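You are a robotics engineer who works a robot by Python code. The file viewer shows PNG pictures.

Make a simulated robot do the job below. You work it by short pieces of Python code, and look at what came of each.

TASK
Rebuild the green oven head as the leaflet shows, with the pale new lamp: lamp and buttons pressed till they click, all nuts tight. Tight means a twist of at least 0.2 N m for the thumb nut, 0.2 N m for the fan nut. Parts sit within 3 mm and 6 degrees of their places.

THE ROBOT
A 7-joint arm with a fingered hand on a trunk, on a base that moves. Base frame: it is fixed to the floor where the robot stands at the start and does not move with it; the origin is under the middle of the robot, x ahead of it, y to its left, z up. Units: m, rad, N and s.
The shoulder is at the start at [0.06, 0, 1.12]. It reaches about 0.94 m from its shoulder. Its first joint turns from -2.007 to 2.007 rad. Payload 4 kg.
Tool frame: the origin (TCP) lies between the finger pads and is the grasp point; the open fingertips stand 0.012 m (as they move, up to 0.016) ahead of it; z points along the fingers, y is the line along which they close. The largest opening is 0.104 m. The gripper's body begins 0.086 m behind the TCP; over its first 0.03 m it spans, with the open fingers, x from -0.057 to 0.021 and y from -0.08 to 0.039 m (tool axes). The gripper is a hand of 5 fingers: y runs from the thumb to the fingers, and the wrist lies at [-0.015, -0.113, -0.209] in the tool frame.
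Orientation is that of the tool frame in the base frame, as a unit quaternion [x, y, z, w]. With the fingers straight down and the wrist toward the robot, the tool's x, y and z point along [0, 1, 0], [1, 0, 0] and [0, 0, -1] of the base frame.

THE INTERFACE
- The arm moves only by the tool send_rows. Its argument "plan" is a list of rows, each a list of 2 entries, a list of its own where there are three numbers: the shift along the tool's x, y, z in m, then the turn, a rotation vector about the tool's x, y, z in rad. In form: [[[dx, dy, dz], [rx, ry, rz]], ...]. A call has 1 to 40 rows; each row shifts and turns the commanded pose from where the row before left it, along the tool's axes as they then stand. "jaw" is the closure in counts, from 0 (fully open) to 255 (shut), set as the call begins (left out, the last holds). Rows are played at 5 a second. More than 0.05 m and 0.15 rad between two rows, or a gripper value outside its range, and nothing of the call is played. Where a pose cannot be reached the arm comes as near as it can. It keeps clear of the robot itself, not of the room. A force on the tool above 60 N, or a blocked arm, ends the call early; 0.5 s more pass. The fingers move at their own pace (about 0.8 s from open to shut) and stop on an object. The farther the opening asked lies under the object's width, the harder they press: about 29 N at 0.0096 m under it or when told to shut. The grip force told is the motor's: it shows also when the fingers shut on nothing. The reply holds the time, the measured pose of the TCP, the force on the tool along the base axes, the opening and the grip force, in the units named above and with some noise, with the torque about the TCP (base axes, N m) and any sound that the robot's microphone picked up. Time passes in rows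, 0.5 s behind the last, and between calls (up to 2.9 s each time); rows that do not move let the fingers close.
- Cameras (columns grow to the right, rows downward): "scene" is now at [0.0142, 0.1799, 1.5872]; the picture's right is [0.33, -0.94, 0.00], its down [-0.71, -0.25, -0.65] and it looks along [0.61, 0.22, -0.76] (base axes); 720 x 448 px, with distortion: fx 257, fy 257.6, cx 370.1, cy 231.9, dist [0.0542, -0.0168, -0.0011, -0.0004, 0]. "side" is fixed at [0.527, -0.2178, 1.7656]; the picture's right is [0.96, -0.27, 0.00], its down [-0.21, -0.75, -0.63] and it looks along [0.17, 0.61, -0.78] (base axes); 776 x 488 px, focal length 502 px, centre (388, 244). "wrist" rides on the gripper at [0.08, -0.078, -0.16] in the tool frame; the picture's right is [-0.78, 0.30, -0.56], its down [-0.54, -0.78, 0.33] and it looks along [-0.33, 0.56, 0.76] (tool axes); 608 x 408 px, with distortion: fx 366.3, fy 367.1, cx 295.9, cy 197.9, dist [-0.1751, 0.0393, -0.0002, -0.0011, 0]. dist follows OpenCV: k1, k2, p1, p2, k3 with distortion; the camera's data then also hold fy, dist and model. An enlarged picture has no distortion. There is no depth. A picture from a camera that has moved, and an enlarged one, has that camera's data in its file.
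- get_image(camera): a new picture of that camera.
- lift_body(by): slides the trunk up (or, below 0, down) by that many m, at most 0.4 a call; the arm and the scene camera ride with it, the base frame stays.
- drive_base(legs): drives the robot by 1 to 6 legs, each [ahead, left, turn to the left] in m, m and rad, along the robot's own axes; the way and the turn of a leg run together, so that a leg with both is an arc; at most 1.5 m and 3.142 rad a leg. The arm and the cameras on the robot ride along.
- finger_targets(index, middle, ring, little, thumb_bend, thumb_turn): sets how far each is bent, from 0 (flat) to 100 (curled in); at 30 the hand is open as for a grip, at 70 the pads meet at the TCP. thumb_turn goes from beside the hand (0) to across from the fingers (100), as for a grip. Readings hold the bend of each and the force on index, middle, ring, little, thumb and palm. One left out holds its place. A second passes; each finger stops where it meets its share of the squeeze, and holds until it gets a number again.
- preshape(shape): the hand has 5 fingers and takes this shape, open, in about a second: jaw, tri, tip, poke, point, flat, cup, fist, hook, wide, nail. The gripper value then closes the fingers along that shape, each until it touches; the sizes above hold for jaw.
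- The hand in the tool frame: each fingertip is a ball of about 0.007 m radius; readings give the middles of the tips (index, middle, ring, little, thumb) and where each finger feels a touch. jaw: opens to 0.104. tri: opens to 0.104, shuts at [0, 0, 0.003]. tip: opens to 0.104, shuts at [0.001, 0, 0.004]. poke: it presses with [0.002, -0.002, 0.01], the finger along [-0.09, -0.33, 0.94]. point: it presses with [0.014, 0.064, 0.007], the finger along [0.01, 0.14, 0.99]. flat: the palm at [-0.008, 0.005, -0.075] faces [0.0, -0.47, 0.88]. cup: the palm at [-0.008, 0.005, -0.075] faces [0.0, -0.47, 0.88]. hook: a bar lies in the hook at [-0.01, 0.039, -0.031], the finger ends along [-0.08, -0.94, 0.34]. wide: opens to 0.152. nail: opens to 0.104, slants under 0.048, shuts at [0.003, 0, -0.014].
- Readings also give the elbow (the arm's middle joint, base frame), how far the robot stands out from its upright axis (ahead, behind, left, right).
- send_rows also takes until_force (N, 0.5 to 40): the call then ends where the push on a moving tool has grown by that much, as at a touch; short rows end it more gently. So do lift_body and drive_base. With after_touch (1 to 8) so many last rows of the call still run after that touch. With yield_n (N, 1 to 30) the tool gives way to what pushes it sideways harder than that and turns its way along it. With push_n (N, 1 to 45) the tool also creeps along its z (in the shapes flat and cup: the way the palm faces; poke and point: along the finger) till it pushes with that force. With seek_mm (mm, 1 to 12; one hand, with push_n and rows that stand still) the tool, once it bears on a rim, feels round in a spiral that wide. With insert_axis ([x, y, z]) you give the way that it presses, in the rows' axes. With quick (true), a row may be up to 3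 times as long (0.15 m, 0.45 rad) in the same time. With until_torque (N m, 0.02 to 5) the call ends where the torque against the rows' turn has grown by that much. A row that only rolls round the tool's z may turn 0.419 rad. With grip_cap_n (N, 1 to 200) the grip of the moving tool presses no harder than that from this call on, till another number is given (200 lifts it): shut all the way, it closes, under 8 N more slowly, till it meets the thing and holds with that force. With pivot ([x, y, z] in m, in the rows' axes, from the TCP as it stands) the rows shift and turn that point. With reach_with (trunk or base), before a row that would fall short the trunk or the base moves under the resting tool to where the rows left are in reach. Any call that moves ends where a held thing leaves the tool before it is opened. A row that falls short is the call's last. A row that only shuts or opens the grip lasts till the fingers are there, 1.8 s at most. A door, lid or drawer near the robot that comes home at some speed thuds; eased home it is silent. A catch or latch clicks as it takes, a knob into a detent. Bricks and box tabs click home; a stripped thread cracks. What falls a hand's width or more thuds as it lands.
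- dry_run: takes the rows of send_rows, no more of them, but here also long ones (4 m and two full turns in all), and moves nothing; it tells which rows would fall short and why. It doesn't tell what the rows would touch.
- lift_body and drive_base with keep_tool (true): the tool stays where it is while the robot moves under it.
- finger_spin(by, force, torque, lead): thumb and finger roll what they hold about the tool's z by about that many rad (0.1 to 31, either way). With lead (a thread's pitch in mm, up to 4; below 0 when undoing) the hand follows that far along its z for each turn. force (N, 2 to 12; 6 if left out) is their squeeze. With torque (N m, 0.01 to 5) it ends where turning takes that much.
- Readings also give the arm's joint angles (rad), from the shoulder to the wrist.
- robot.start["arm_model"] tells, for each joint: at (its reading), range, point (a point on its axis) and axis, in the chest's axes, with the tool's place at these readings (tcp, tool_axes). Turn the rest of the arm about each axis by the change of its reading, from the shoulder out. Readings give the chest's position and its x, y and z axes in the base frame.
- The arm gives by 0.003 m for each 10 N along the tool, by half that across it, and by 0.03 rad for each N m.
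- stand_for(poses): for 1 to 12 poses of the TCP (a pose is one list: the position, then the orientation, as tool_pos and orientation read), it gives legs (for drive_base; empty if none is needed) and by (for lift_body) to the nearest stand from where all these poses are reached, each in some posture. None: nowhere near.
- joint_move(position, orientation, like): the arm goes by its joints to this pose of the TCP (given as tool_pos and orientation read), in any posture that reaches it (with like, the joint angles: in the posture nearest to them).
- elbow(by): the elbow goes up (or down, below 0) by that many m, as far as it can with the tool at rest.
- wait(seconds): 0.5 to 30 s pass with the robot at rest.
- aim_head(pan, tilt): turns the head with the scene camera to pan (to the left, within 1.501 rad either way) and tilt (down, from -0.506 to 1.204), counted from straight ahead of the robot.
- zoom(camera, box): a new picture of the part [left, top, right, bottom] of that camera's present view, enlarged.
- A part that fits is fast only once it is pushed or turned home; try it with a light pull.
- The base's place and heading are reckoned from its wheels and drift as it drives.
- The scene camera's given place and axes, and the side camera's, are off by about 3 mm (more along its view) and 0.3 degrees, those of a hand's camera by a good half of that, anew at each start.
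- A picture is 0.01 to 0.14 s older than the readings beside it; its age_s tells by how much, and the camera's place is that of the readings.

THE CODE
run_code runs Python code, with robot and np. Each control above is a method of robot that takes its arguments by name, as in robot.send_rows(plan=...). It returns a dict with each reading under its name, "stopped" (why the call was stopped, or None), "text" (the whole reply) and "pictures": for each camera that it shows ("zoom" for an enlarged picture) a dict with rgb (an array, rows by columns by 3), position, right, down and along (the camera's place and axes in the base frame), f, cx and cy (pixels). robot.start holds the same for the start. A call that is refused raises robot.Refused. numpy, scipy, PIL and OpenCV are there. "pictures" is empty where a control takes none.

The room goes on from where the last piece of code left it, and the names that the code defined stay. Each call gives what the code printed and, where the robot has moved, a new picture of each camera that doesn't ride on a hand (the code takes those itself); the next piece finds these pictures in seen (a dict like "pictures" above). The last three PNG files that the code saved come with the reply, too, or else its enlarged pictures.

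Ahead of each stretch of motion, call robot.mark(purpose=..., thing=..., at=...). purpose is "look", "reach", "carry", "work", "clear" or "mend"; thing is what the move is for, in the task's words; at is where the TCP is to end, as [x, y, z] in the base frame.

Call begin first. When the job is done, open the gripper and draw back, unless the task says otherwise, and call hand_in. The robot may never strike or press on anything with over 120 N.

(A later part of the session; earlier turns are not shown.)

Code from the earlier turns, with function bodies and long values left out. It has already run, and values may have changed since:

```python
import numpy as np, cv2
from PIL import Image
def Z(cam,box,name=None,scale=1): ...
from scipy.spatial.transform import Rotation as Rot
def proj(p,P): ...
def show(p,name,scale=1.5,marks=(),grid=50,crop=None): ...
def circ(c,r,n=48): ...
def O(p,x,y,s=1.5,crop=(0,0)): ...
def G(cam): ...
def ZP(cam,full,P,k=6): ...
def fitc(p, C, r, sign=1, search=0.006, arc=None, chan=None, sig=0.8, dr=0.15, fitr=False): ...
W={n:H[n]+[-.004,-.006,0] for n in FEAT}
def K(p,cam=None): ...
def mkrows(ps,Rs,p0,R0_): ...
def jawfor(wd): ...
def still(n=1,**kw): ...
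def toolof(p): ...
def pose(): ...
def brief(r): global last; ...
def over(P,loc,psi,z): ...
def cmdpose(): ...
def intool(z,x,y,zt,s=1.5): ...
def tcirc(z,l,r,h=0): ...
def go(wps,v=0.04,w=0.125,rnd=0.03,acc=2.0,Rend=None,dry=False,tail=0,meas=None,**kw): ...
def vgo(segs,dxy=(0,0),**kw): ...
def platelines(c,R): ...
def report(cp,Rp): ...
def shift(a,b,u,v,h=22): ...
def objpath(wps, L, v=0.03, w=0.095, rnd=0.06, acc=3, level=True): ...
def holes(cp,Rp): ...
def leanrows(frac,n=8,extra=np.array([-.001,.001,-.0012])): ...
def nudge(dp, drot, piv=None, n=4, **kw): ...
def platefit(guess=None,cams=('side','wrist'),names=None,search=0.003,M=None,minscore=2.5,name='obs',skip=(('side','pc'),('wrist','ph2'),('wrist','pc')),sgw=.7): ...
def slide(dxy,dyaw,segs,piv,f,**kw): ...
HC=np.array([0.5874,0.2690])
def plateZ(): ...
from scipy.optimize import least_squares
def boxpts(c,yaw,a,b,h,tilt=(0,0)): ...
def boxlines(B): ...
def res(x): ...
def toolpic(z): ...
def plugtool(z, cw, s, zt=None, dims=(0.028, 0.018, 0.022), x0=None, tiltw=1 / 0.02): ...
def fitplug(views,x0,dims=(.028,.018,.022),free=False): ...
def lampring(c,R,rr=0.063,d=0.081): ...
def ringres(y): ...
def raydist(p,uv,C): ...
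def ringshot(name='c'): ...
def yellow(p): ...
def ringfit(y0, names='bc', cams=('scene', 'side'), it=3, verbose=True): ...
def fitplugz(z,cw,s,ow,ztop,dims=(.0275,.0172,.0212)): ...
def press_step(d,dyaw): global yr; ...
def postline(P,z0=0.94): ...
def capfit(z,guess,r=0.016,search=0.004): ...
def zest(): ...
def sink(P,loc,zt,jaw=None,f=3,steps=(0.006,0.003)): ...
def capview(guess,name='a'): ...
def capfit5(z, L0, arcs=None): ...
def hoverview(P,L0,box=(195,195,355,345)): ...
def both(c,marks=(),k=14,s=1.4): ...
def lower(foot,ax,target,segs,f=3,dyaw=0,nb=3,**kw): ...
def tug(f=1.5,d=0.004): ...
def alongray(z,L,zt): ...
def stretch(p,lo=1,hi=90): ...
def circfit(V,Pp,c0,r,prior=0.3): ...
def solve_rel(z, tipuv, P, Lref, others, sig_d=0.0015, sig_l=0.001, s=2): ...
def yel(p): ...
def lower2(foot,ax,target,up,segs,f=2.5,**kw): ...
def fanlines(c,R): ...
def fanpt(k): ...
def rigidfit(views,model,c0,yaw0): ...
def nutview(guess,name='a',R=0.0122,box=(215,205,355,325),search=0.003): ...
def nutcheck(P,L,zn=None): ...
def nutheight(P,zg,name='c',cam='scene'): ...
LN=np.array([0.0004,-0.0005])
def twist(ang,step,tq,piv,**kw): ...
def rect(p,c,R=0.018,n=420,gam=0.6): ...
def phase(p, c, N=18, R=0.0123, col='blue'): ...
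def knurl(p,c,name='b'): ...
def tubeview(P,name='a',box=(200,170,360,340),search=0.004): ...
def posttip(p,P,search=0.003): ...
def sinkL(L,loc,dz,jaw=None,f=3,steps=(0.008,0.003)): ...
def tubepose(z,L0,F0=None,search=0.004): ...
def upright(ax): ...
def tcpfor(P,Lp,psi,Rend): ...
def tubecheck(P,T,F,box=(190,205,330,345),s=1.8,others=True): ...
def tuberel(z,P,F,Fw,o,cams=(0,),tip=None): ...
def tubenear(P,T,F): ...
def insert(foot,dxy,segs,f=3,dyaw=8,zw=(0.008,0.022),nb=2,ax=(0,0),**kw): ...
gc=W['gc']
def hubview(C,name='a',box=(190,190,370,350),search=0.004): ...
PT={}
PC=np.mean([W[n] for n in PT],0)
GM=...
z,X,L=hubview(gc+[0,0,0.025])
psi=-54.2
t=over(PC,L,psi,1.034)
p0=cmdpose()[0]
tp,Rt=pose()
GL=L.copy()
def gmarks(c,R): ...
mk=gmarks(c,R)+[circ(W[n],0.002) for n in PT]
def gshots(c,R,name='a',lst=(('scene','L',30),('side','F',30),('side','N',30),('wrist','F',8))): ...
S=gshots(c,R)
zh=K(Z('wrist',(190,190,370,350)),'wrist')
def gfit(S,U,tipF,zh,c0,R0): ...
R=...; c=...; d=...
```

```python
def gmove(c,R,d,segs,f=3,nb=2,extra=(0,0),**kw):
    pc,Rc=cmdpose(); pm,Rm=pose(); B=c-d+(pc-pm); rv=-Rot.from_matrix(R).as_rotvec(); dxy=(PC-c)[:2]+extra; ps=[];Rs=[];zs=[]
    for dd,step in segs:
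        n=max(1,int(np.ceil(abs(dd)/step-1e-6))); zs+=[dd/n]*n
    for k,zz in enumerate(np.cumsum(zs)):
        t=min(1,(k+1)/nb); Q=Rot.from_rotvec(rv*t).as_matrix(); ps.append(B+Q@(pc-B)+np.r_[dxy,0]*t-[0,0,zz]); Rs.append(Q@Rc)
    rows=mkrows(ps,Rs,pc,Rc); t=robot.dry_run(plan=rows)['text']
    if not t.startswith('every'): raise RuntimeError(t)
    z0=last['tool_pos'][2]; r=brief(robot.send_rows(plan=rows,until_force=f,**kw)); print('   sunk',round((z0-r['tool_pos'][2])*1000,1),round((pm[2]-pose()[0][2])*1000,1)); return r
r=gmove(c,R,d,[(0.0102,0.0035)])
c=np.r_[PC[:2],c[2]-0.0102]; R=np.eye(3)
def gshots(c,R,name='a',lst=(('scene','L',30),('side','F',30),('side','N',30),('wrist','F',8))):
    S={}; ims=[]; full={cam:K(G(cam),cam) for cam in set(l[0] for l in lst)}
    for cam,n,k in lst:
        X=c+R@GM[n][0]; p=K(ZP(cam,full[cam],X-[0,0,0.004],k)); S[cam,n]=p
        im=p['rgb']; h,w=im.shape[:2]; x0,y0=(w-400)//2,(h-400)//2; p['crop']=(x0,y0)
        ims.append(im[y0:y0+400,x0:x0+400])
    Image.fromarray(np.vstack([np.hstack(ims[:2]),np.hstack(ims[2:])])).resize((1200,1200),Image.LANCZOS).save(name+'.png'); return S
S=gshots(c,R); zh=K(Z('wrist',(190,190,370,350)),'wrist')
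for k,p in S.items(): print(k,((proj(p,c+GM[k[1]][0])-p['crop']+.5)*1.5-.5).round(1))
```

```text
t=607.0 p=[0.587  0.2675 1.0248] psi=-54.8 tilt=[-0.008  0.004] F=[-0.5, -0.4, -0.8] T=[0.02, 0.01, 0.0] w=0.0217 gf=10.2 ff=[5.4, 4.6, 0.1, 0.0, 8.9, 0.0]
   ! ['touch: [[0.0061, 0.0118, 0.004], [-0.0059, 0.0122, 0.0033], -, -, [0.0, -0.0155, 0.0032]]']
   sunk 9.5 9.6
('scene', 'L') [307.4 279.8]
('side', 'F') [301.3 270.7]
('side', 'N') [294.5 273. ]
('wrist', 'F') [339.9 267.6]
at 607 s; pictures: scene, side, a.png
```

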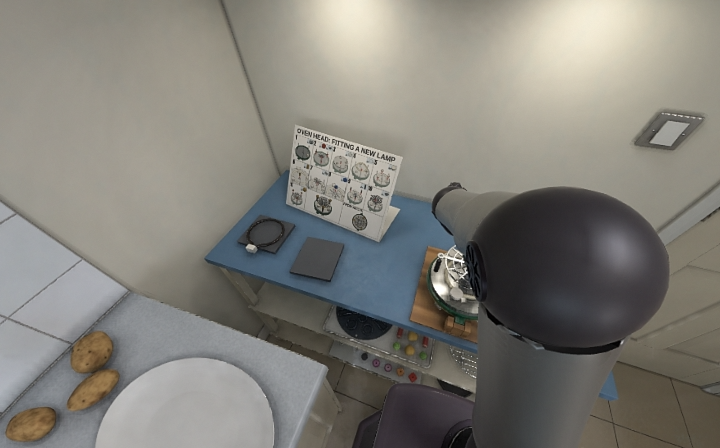

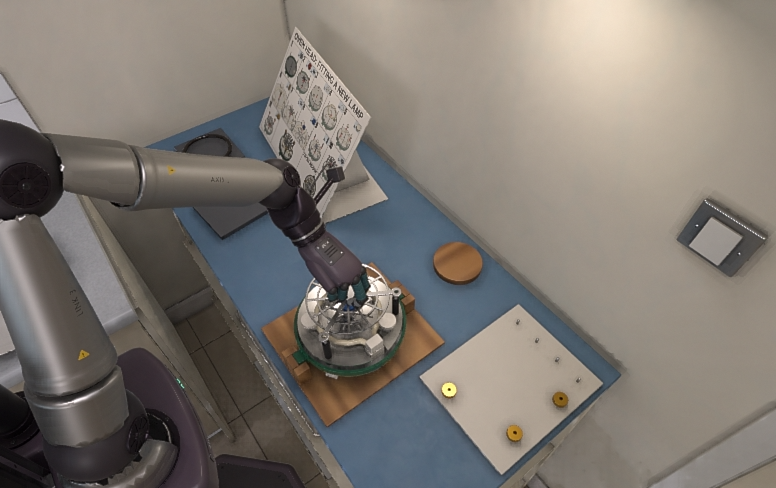

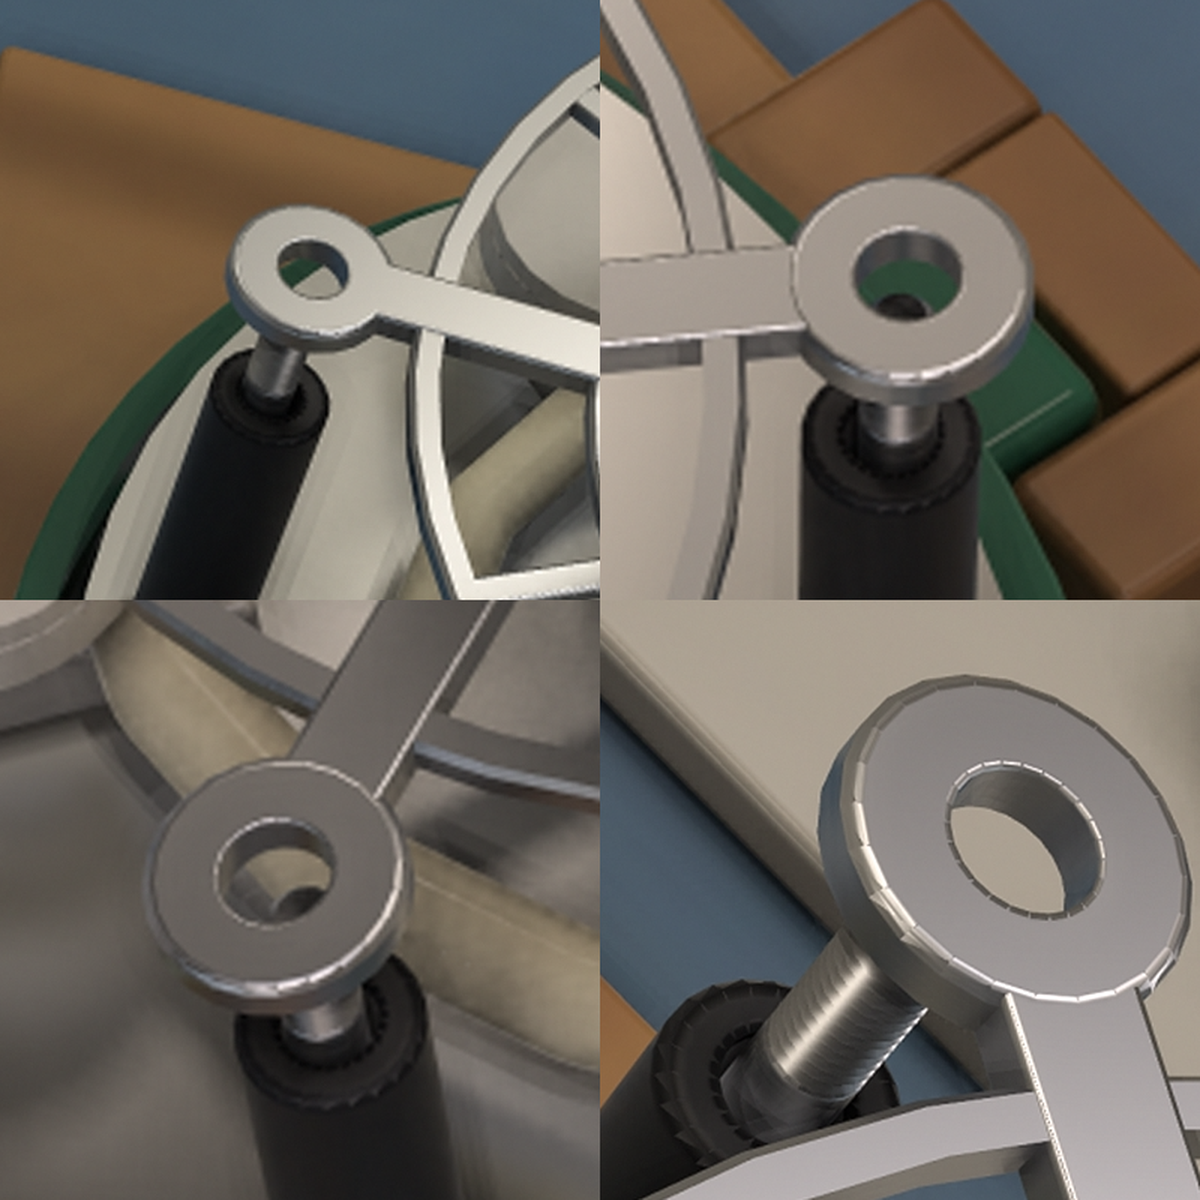

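```python
c0_,R0_=c.copy(),R.copy()
c,R,d=gfit(S,{('scene','L'):(314,268),('side','F'):(308.5,274),('side','N'):(276.5,272.5),('wrist','F'):(426.5,239.5)},None,zh,c0_,R0_)
pw=S['wrist','F']; show(pw,'a',2,grid=0,marks=[circ(W['postF']-d-[0,0,h],0.003) for h in (0.001,0.012)]+[circ(c+R@GM['F'][0]-d,0.004)])
```

```text
res [ 0.1  0.1  0.2 -0.1 -0.3  0.1 -0.1  0.2 -0.1 -0.2  0.6  0.3 -0.3 -0.  -0.9 -0.4]
sd [0.16 0.19 0.36 3.71 3.23 1.72 0.21 0.38 0.57]
c-PC [ 0.25 -0.39  6.65] rot deg [-0.02 -1.61 -1.3 ] hand err [ 0.96  0.5  -0.47]
L [2.12 0.27 5.79]
F [-0.13 -2.36  9.08]
N [-1.25  0.92  5.09]
at 607 s; pictures: a.png
```

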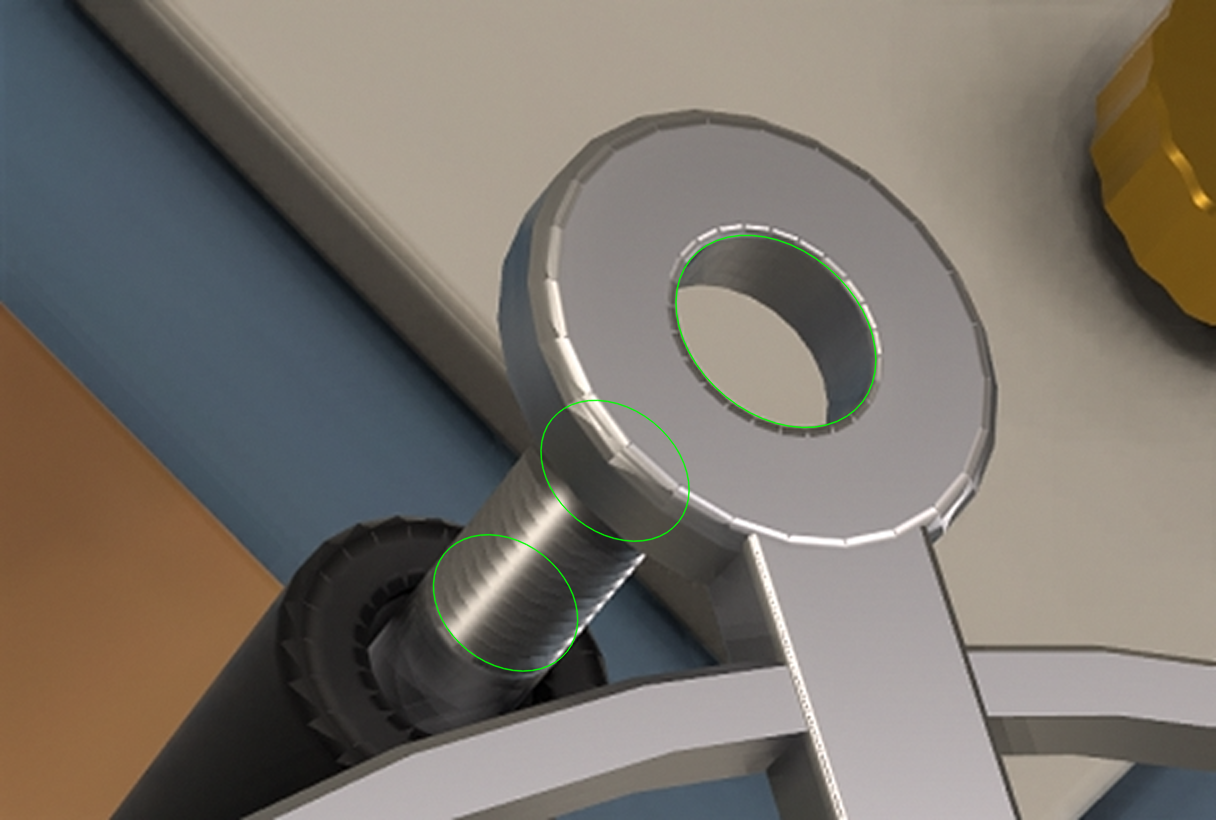

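```python
r=gmove(c,R,d,[(0.0015,0.0005)],nb=3)
c=np.r_[PC[:2],c[2]-0.0015]; R=np.eye(3)
S=gshots(c,R); zh=K(Z('wrist',(190,190,370,350)),'wrist')
for k,p in S.items(): print(k,((proj(p,c+GM[k[1]][0])-p['crop']+.5)*1.5-.5).round(1))
```

```text
t=608.1 p=[0.5863 0.2684 1.0231] psi=-53.5 tilt=[ 0.011 -0.02 ] F=[-0.5, 1.1, -1.4] T=[0.02, -0.02, 0.01] w=0.0217 gf=10.0 ff=[5.5, 4.6, 0.1, 0.1, 8.9, 0.1]
   ! ['touch: [[0.0061, 0.0121, 0.0038], [-0.0061, 0.0124, 0.0044], -, -, [-0.0006, -0.0152, 0.0034]]']
   sunk 1.7 2.3
('scene', 'L') [307.3 279.8]
('side', 'F') [301.1 271. ]
('side', 'N') [294.5 272.8]
('wrist', 'F') [342.6 268. ]
at 608 s; pictures: scene, side, a.png
```

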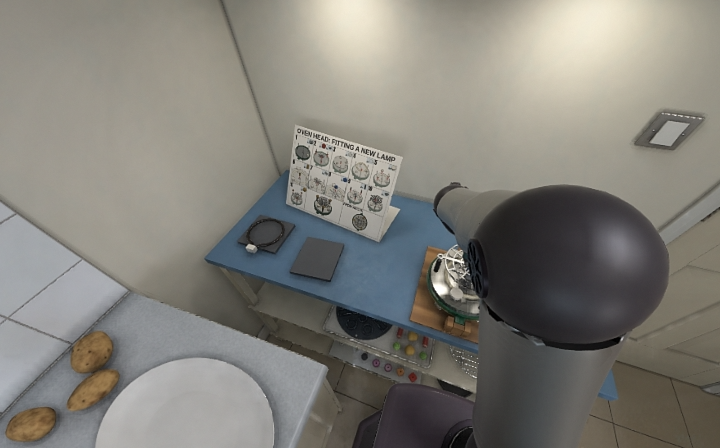

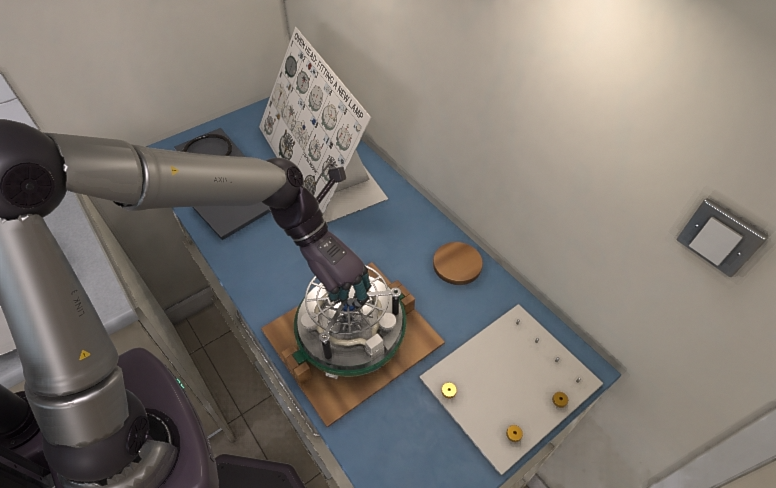

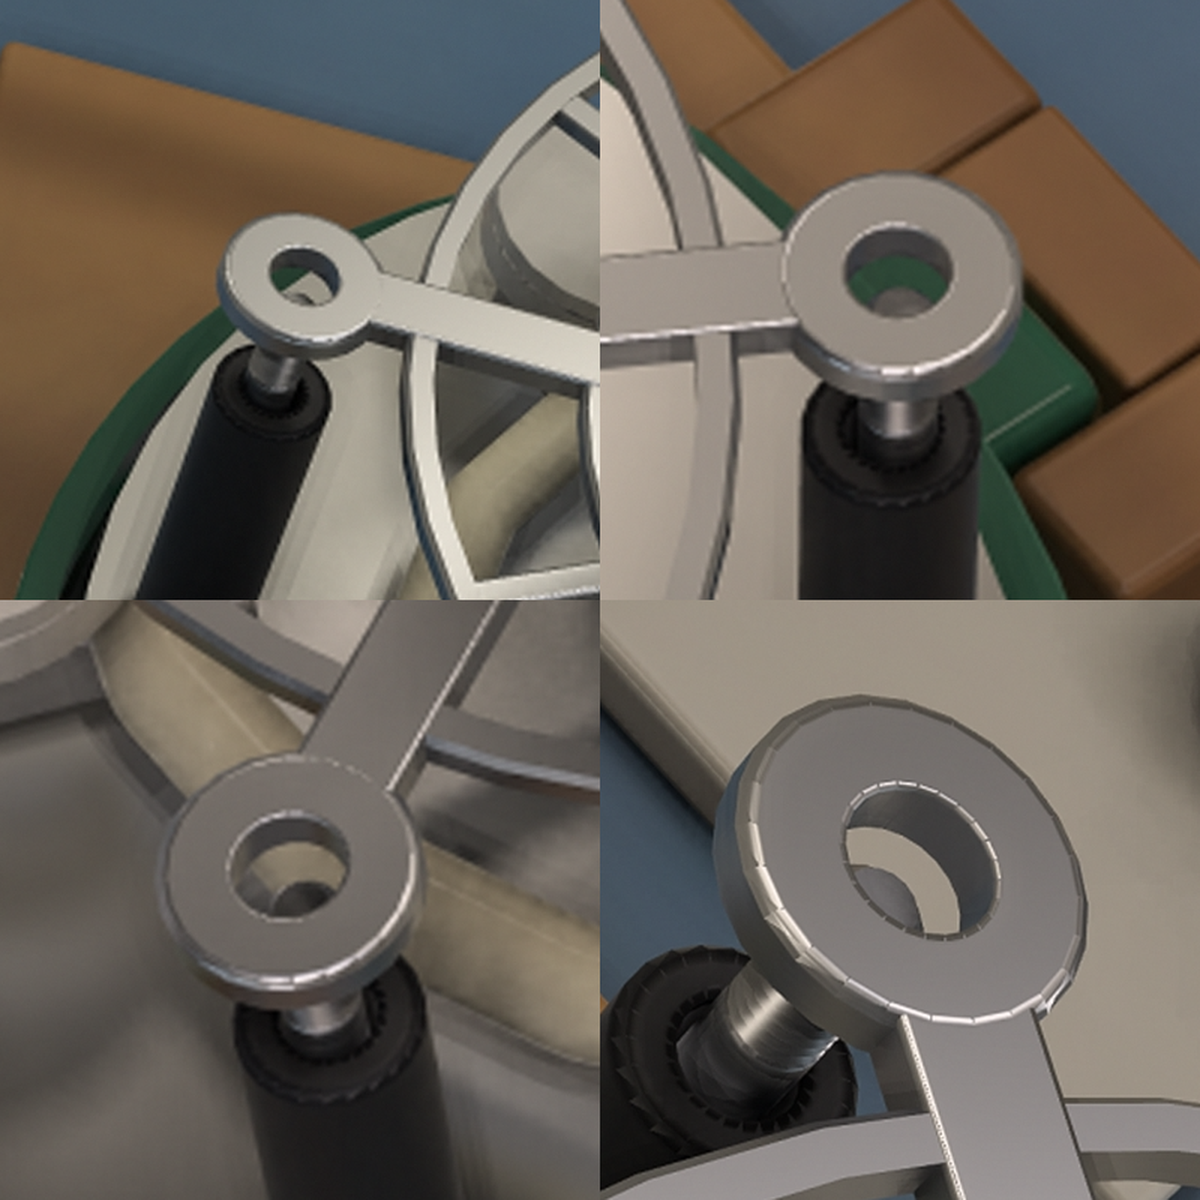

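```python
r=vgo([(0.0075,0.002)],dxy=(0.0001,-0.0001),until_force=2.5)
c=np.r_[PC[:2],c[2]-0.0075]
S=gshots(c,R)
for k,p in S.items(): print(k,((proj(p,c+GM[k[1]][0])-p['crop']+.5)*1.5-.5).round(1))
```

```text
t=609.5 p=[0.5878 0.2685 1.0151] psi=-53.5 tilt=[ 0.011 -0.02 ] F=[0.8, -0.8, -1.4] T=[0.01, 0.02, -0.01] w=0.0217 gf=10.7 ff=[5.4, 4.6, 0.0, 0.0, 8.9, 0.1]
   ! ['touch: [[0.0063, 0.0124, 0.0042], [-0.0061, 0.0115, 0.0037], -, -, [0.0003, -0.0147, 0.0032]]']
('scene', 'L') [308.1 280.2]
('side', 'F') [301.1 271.7]
('side', 'N') [295.3 273.4]
('wrist', 'F') [342.  267.8]
at 609 s; pictures: scene, side, a.png
```

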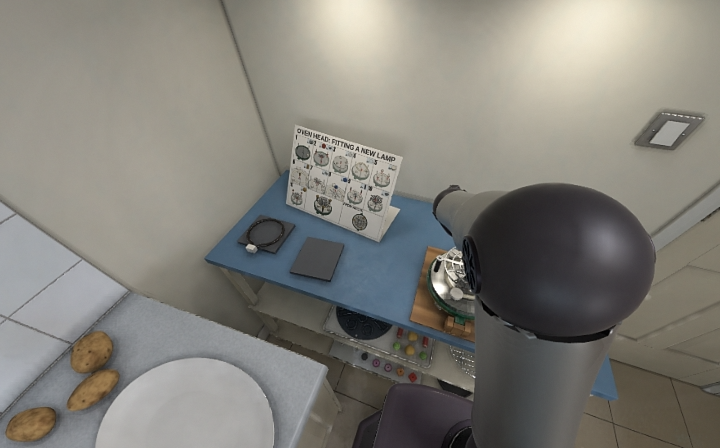

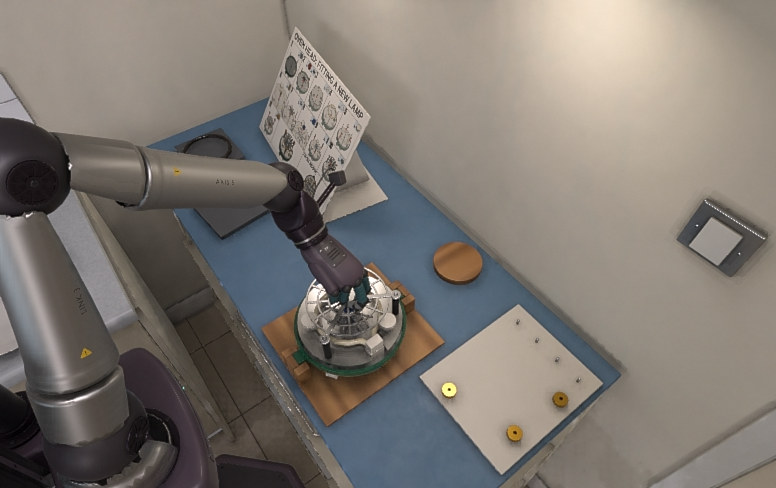

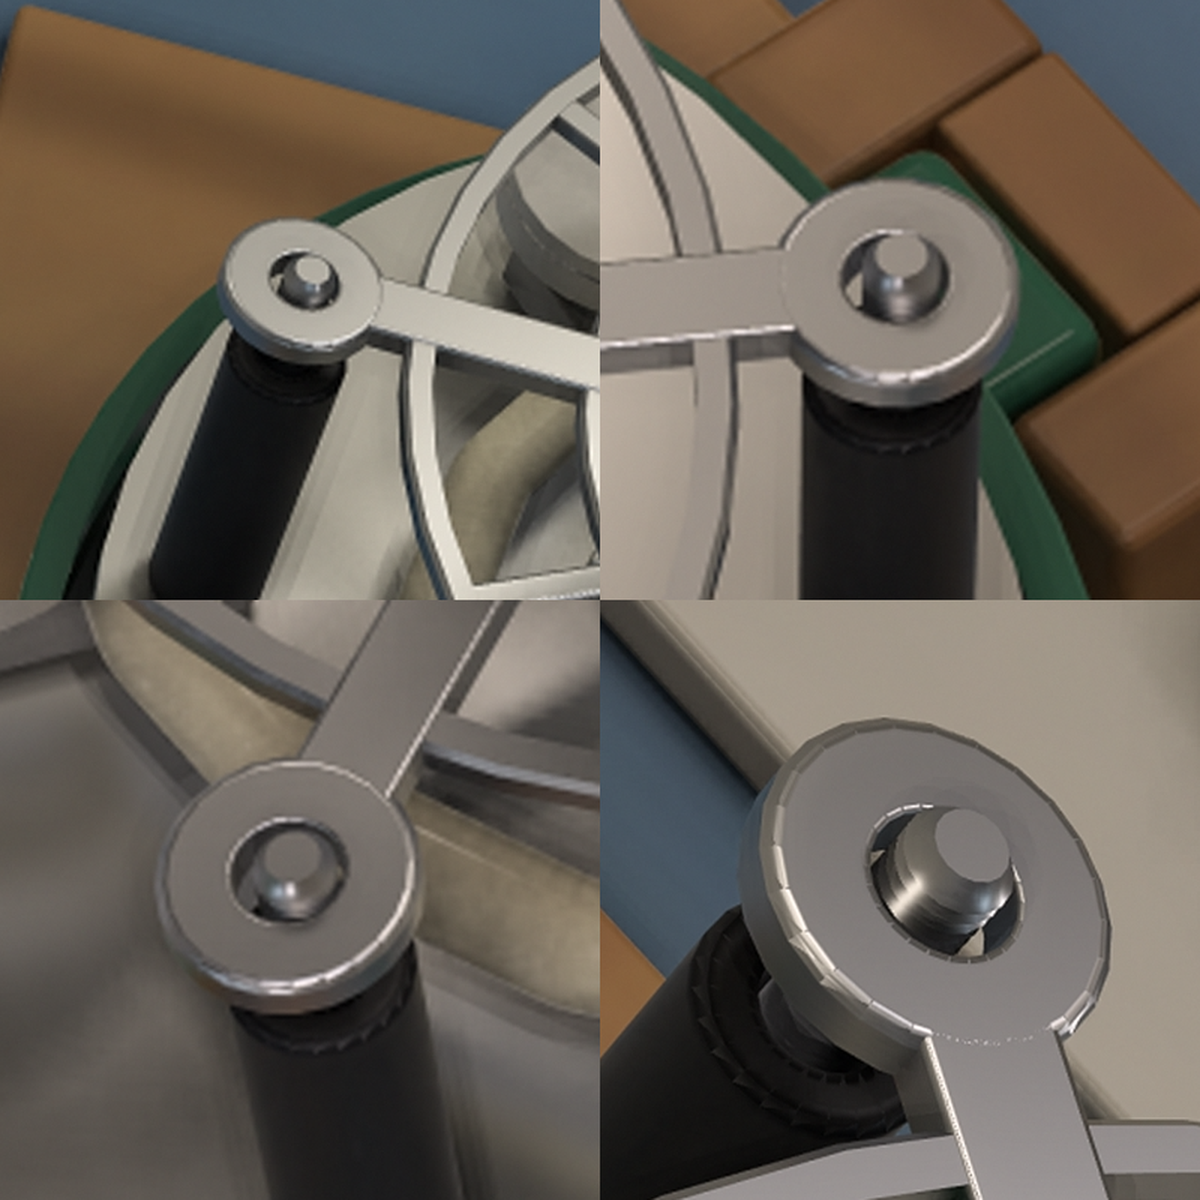

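```python
r=vgo([(0.008,0.002),(0.005,0.001)],dxy=(0.0003,0),until_force=2.8)
c=np.r_[PC[:2],0.9925]
S=gshots(c,R)
for k,p in S.items(): print(k,((proj(p,c+GM[k[1]][0])-p['crop']+.5)*1.5-.5).round(1))
```

```text
t=611.9 p=[0.5883 0.2684 1.0048] psi=-53.7 tilt=[ 0.009 -0.022] F=[-0.2, -0.7, -0.8] T=[0.01, 0.0, -0.03] w=0.0205 gf=9.6 ff=[5.0, 4.6, 0.0, 0.0, 9.1, 0.0]
   ! ['touch: [[0.0054, 0.0128, 0.0039], [-0.0071, 0.0121, 0.0036], -, -, [-0.0009, -0.0145, 0.0035]]', "stopped in row 9: the force on the tool changed by as much as was asked; the commanded pose now lies on the row's line, as far along as the tool got"]
('scene', 'L') [307.6 280.8]
('side', 'F') [301.6 271.6]
('side', 'N') [295.2 273.6]
('wrist', 'F') [342.6 268.6]
at 612 s; pictures: scene, side, a.png
```

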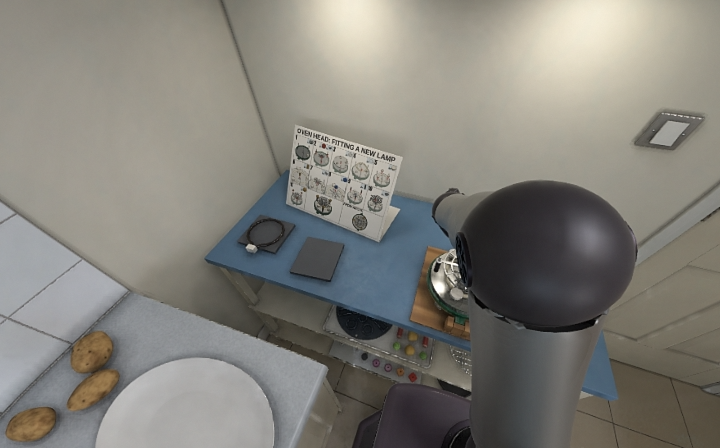

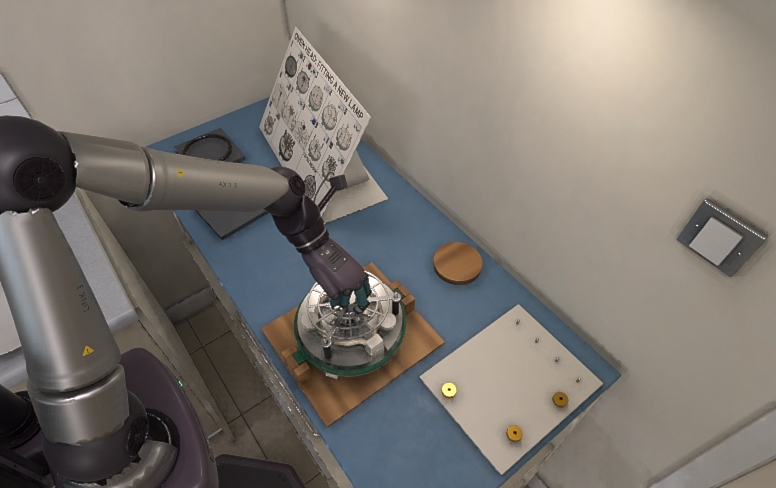

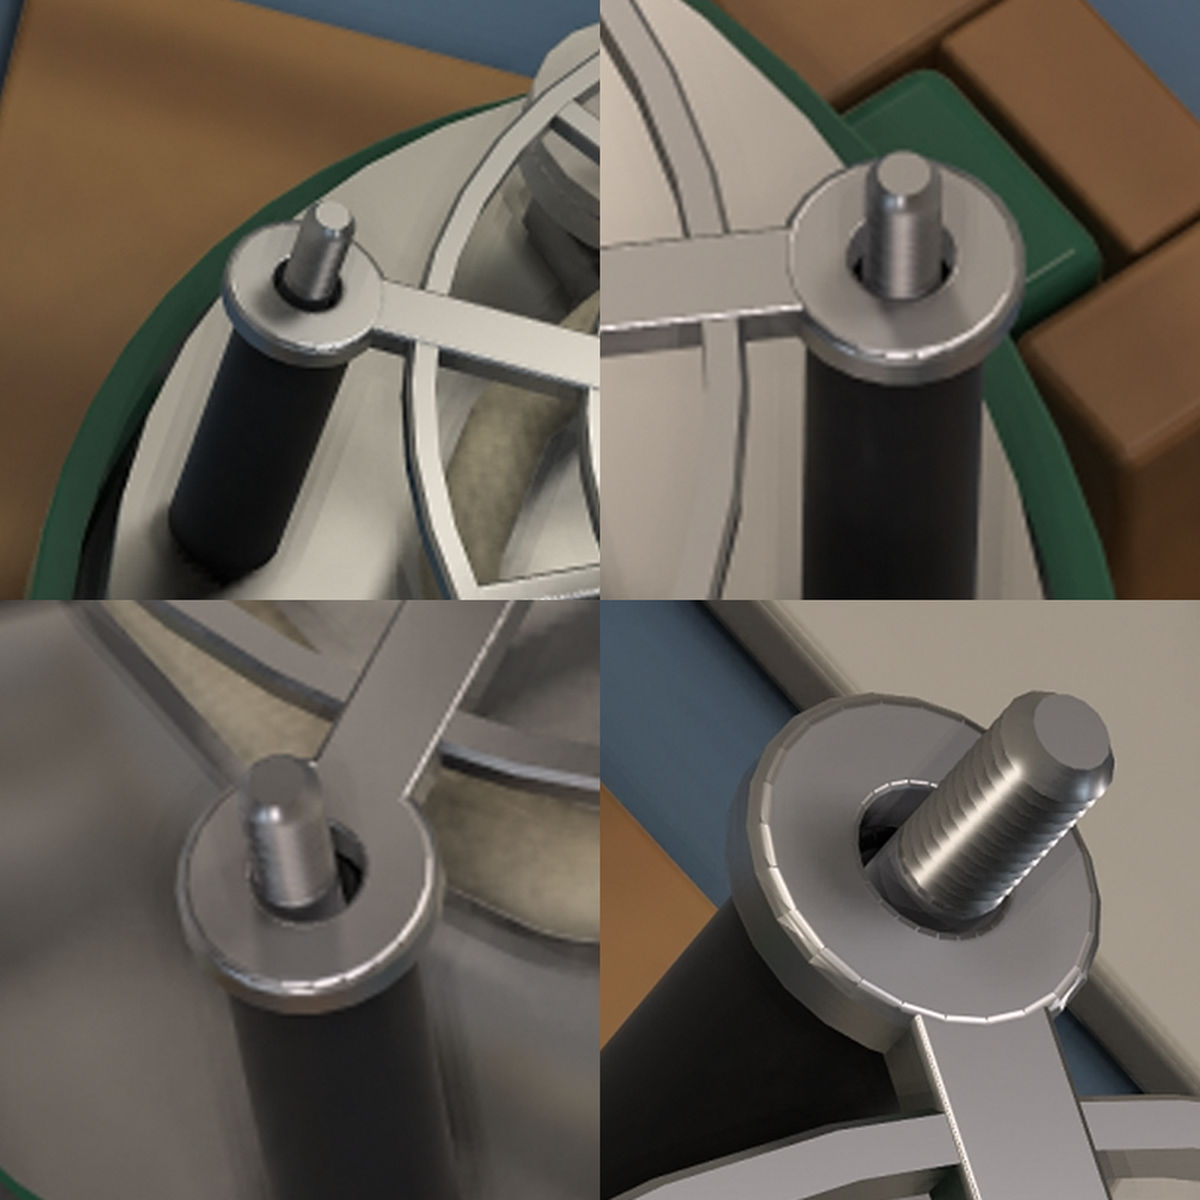

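```python
robot.mark(purpose='clear',thing='guard',at=[*PC[:2],1.05])
r=still(1,jaw=jawfor(0.046),grip_cap_n=8)
psi=-65; t=over(W['n1'],LN,psi,0.915); p0=cmdpose()[0]
robot.mark(purpose='reach',thing='thumb nut',at=over(W['n1'],LN,psi,0.8825)[:3])
r=go([[p0[0],p0[1],1.058,-54],[0.69,0.15,1.05,-62],[t[0],t[1],1.0,psi],t],meas=False)
r=brief(robot.preshape(shape='tip'))
z,X,L=nutview(W['n1'],'a',box=(195,195,355,335))
ps=K(ZP('side',K(G('side'),'side'),np.r_[HC[:2],0.98],4.5)); show(ps,'b',1.4,grid=0,marks=[W[n] for n in('postF','postN','postL')]+[circ([*W[n][:2],0.9925],0.009) for n in('postF','postN','postL')])
```

```text
t=613.5 p=[0.588  0.2683 1.0047] psi=-53.5 tilt=[ 0.009 -0.022] F=[-0.4, 0.5, -0.6] T=[-0.01, -0.03, -0.01] w=0.0461 gf=0.1 ff=[0.1, 0.0, 0.0, 0.0, 0.1, 0.0]
   ! ['mean force: [-0.13, -0.04, 0.14]']
t=616.4 p=[0.7321 0.1003 0.9149] psi=-65.0 tilt=[-0.005 -0.003] F=[-0.7, -0.3, -0.6] T=[-0.01, 0.0, 0.02] w=0.0461 gf=0.1 ff=[0.1, 0.0, 0.0, 0.0, 0.1, 0.0]
   q [-0.337, 0.808, -0.611, 1.705, -0.358, 0.642, 1.682]
t=617.3 p=[0.732  0.1005 0.915 ] psi=-65.0 tilt=[-0.005 -0.003] F=[-0.6, -1.1, 0.5] T=[0.02, -0.03, -0.03] w=0.1017 gf=0.0 ff=[0.0, 0.1, 0.1, 0.0, 0.1, 0.0]
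nut in tool [ 0.7 -1.7 30.8] 4.9 z 0.9141 0.915
at 618 s; pictures: scene, side, a.png, b.png
```

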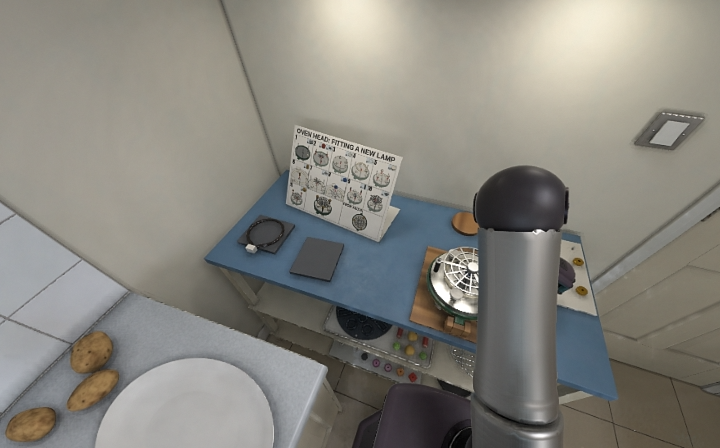

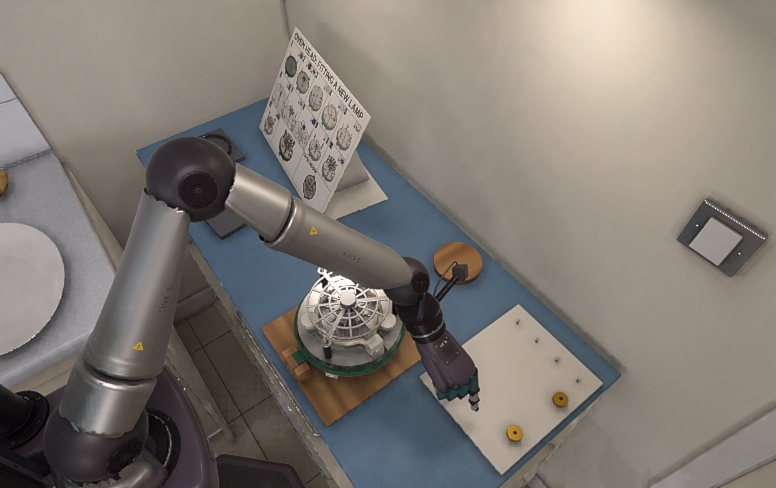

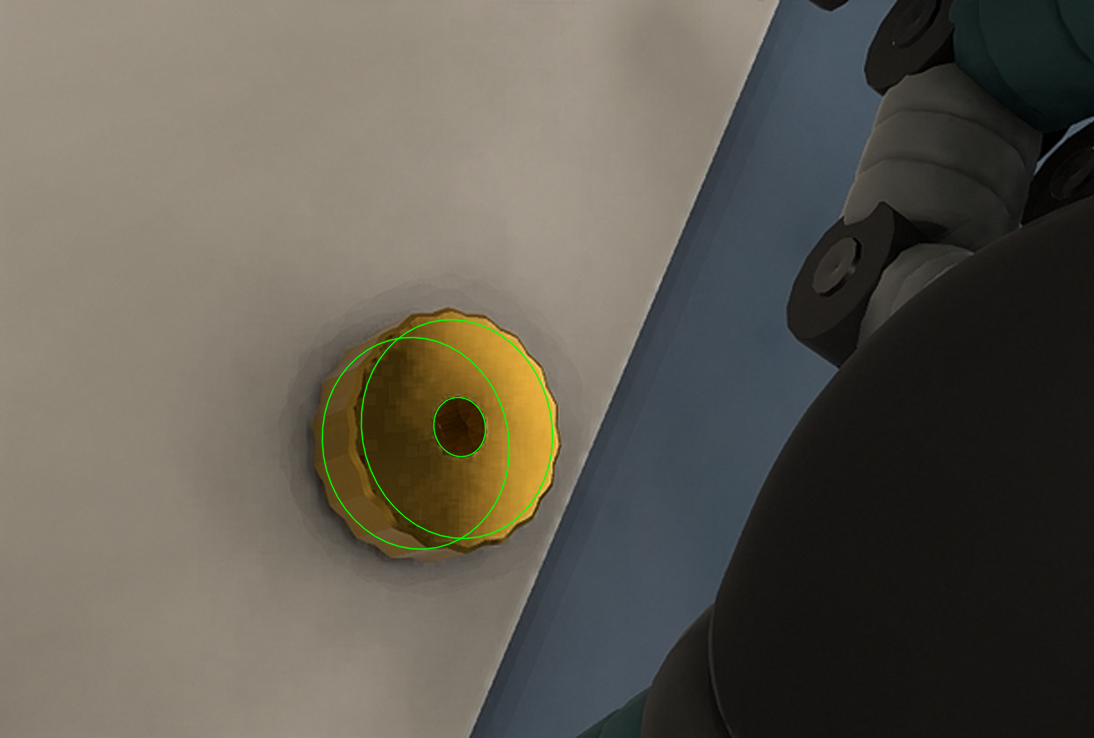

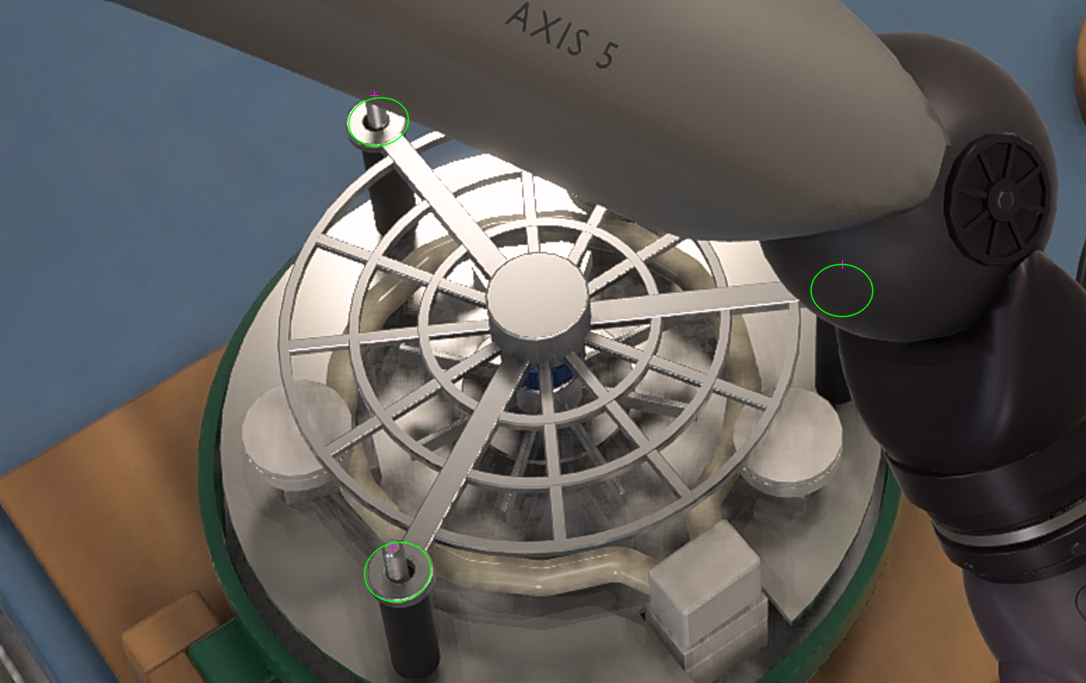

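```python
RB=0.0133
r=sinkL(L,LN,zest()-0.8825,jaw=jawfor(0.042),steps=(0.007,0.003))
z,X,L=nutview(W['n1'],'a',R=RB); print(last['fingertips'])
```

```text
err [-0.26  1.17] down 32.5
t=623.1 p=[0.7321 0.1026 0.8808] psi=-65.0 tilt=[-0.005 -0.003] F=[-0.1, -0.2, -0.7] T=[-0.01, 0.0, 0.01] w=0.0424 gf=0.0 ff=[0.0, 0.0, 0.0, 0.0, 0.0, 0.1]
nut in tool [ 1.5 -2.1 -0.5] 0.4 z 0.8827 0.8808
[[0.0002, 0.0285, 0.0042], [-0.0096, -0.0044, -0.0469], [-0.0252, -0.0077, -0.0556], [-0.0365, -0.0075, -0.0619], [-0.0004, -0.0288, 0.003]]
at 623 s; pictures: scene, side, a.png
```

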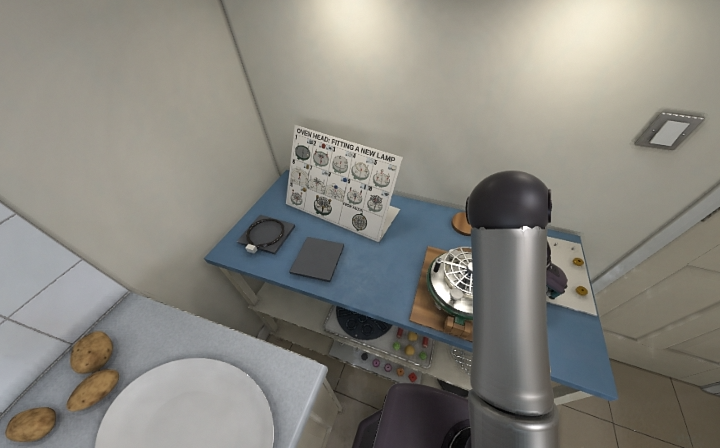

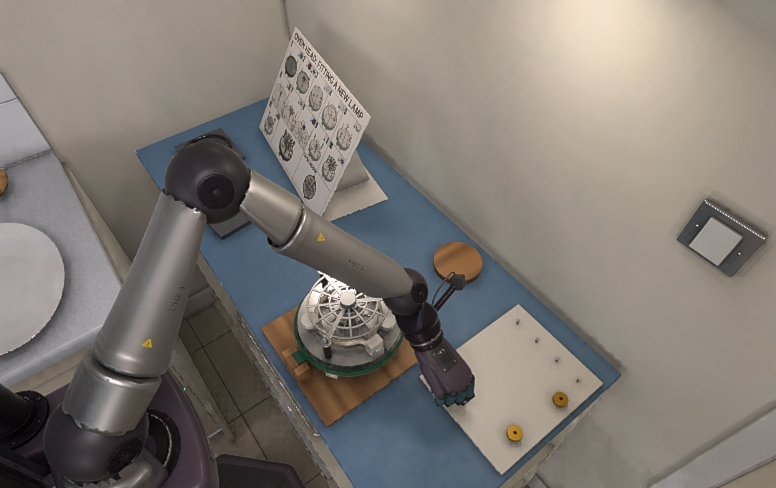

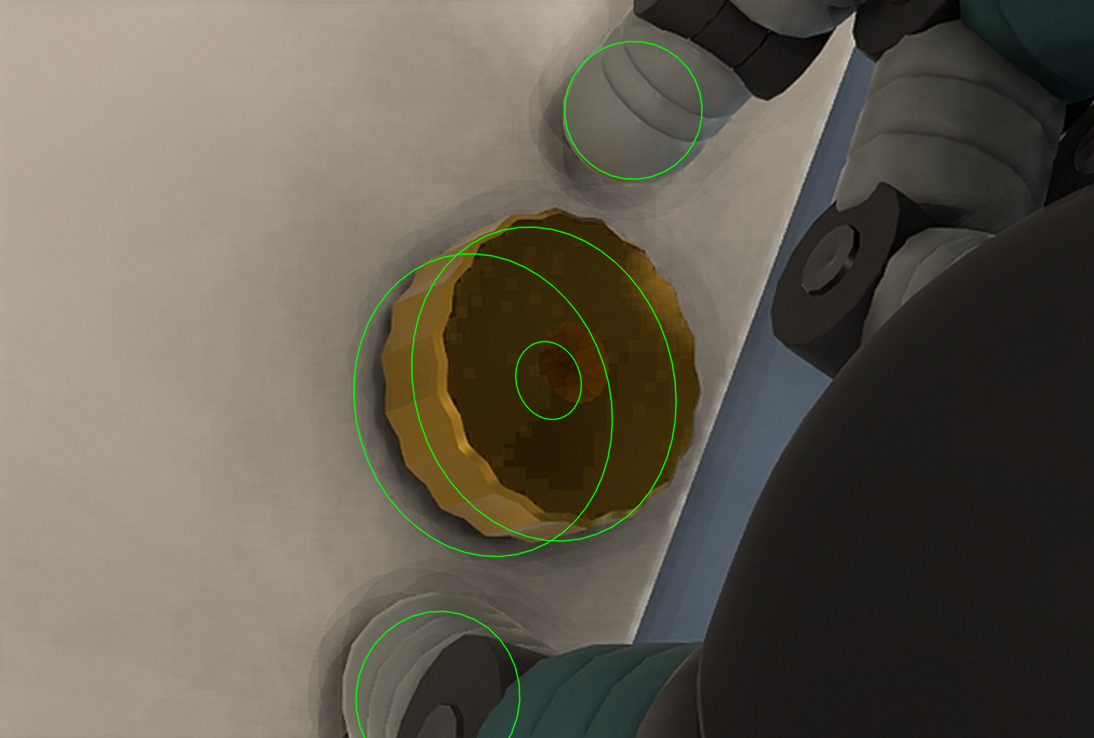

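```python
def brassfit(p,C,R=0.0131,search=0.004,span=75):
    im=p['rgb'].astype(float); sat=(im[...,0]-im[...,2])/(im[...,0]+im[...,2]+12)*100
    q=dict(p); q['rgb']=np.repeat(np.clip(sat,0,60)[...,None],3,2)
    v=np.array(p['position'])-C; a=np.degrees(np.arctan2(v[1],v[0]))+180
    return fitc(q,C,R,-1,search,arc=(a-span,a+span),sig=1.5)
print(intool(z,576,362,-0.0015,1.8)*1000)
q=toolpic(z); Xb,s_,_=brassfit(q,np.array([0,0,-0.0015]),span=95); print(Xb*1000,s_)
show(z,'a',1.8,grid=0,marks=[tcirc(z,Xb,0.0131),tcirc(z,Xb,0.0033),tcirc(z,Xb,0.0135,0.008),tcirc(z,Xb,0.0135,0.010)])
```

```text
[ 0.0088  0.2294 -1.5   ]
[ 0.2995  0.0003 -1.5   ] 3.477121431602954
at 623 s; pictures: a.png
```

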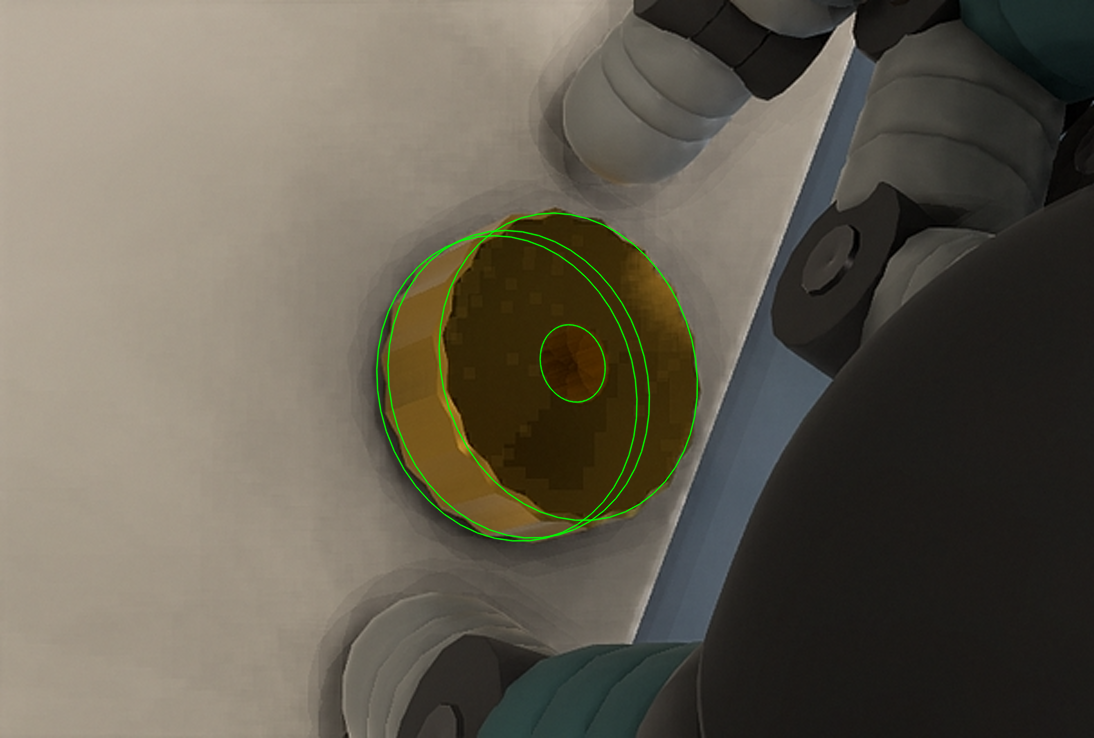

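```python
r=still(1,jaw=255,grip_cap_n=7); print(r['fingertips'])
P=W['postF']; robot.mark(purpose='carry',thing='thumb nut',at=[*P[:2],1.011])
r=vgo([(0,1),(-0.004,0.004),(-0.021,0.011)]); print(r['fingertips'])
def nutin(L0,name='a',box=(215,205,355,325)):
    z=K(Z('wrist',box),'wrist'); q=toolpic(z); Xb,s_,_=brassfit(q,np.array(L0),span=60,search=0.003)
    im=q['rgb'].astype(float); Xh,sh,_=fitc(q,Xb,0.0033,0,0.002,chan=[1,-1.2,0])
    print('nut in tool: outline',(Xb*1000).round(2),round(s_,1),'bore',(Xh*1000).round(2),round(sh,1))
    show(z,name,1.8,grid=0,marks=[tcirc(z,Xh,0.0131),tcirc(z,Xh,0.0033),tcirc(z,Xh,0.0134,0.0095)]); return z,Xb,Xh
z,Xb,Xh=nutin([0,0,-0.0015])
```

```text
t=624.9 p=[0.7321 0.1026 0.8806] psi=-65.0 tilt=[-0.005 -0.003] F=[-0.4, -0.6, -1.0] T=[0.02, 0.02, 0.0] w=0.0202 gf=6.5 ff=[6.0, 0.0, 0.0, 0.0, 5.9, 0.1]
   ! ['mean force: [-0.17, 0.02, 0.13]', 'touch: [[0.0007, 0.0109, 0.0049], -, -, -, [-0.0004, -0.014, 0.0033]]']
[[0.0, 0.0162, 0.0042], [-0.0096, -0.0035, -0.0542], [-0.026, -0.0068, -0.0621], [-0.0353, -0.0081, -0.067], [0.0, -0.0199, 0.0031]]
t=626.2 p=[0.7319 0.1037 0.9075] psi=-65.0 tilt=[-0.006 -0.001] F=[0.4, -0.2, -0.7] T=[0.01, 0.01, -0.03] w=0.0202 gf=7.1 ff=[6.0, 0.1, 0.0, 0.0, 6.1, 0.0]
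   ! ['touch: [[0.0009, 0.0112, 0.004], -, -, -, [0.0001, -0.0135, 0.0028]]']
[[0.0, 0.0162, 0.0042], [-0.0093, -0.002, -0.0578], [-0.0249, -0.004, -0.0654], [-0.0372, -0.0056, -0.0709], [0.0, -0.0199, 0.0031]]
nut in tool: outline [ 0.18 -2.25 -1.5 ] 3.1 bore [-0.07 -1.78 -1.5 ] 1.3
at 626 s; pictures: scene, side, a.png
```

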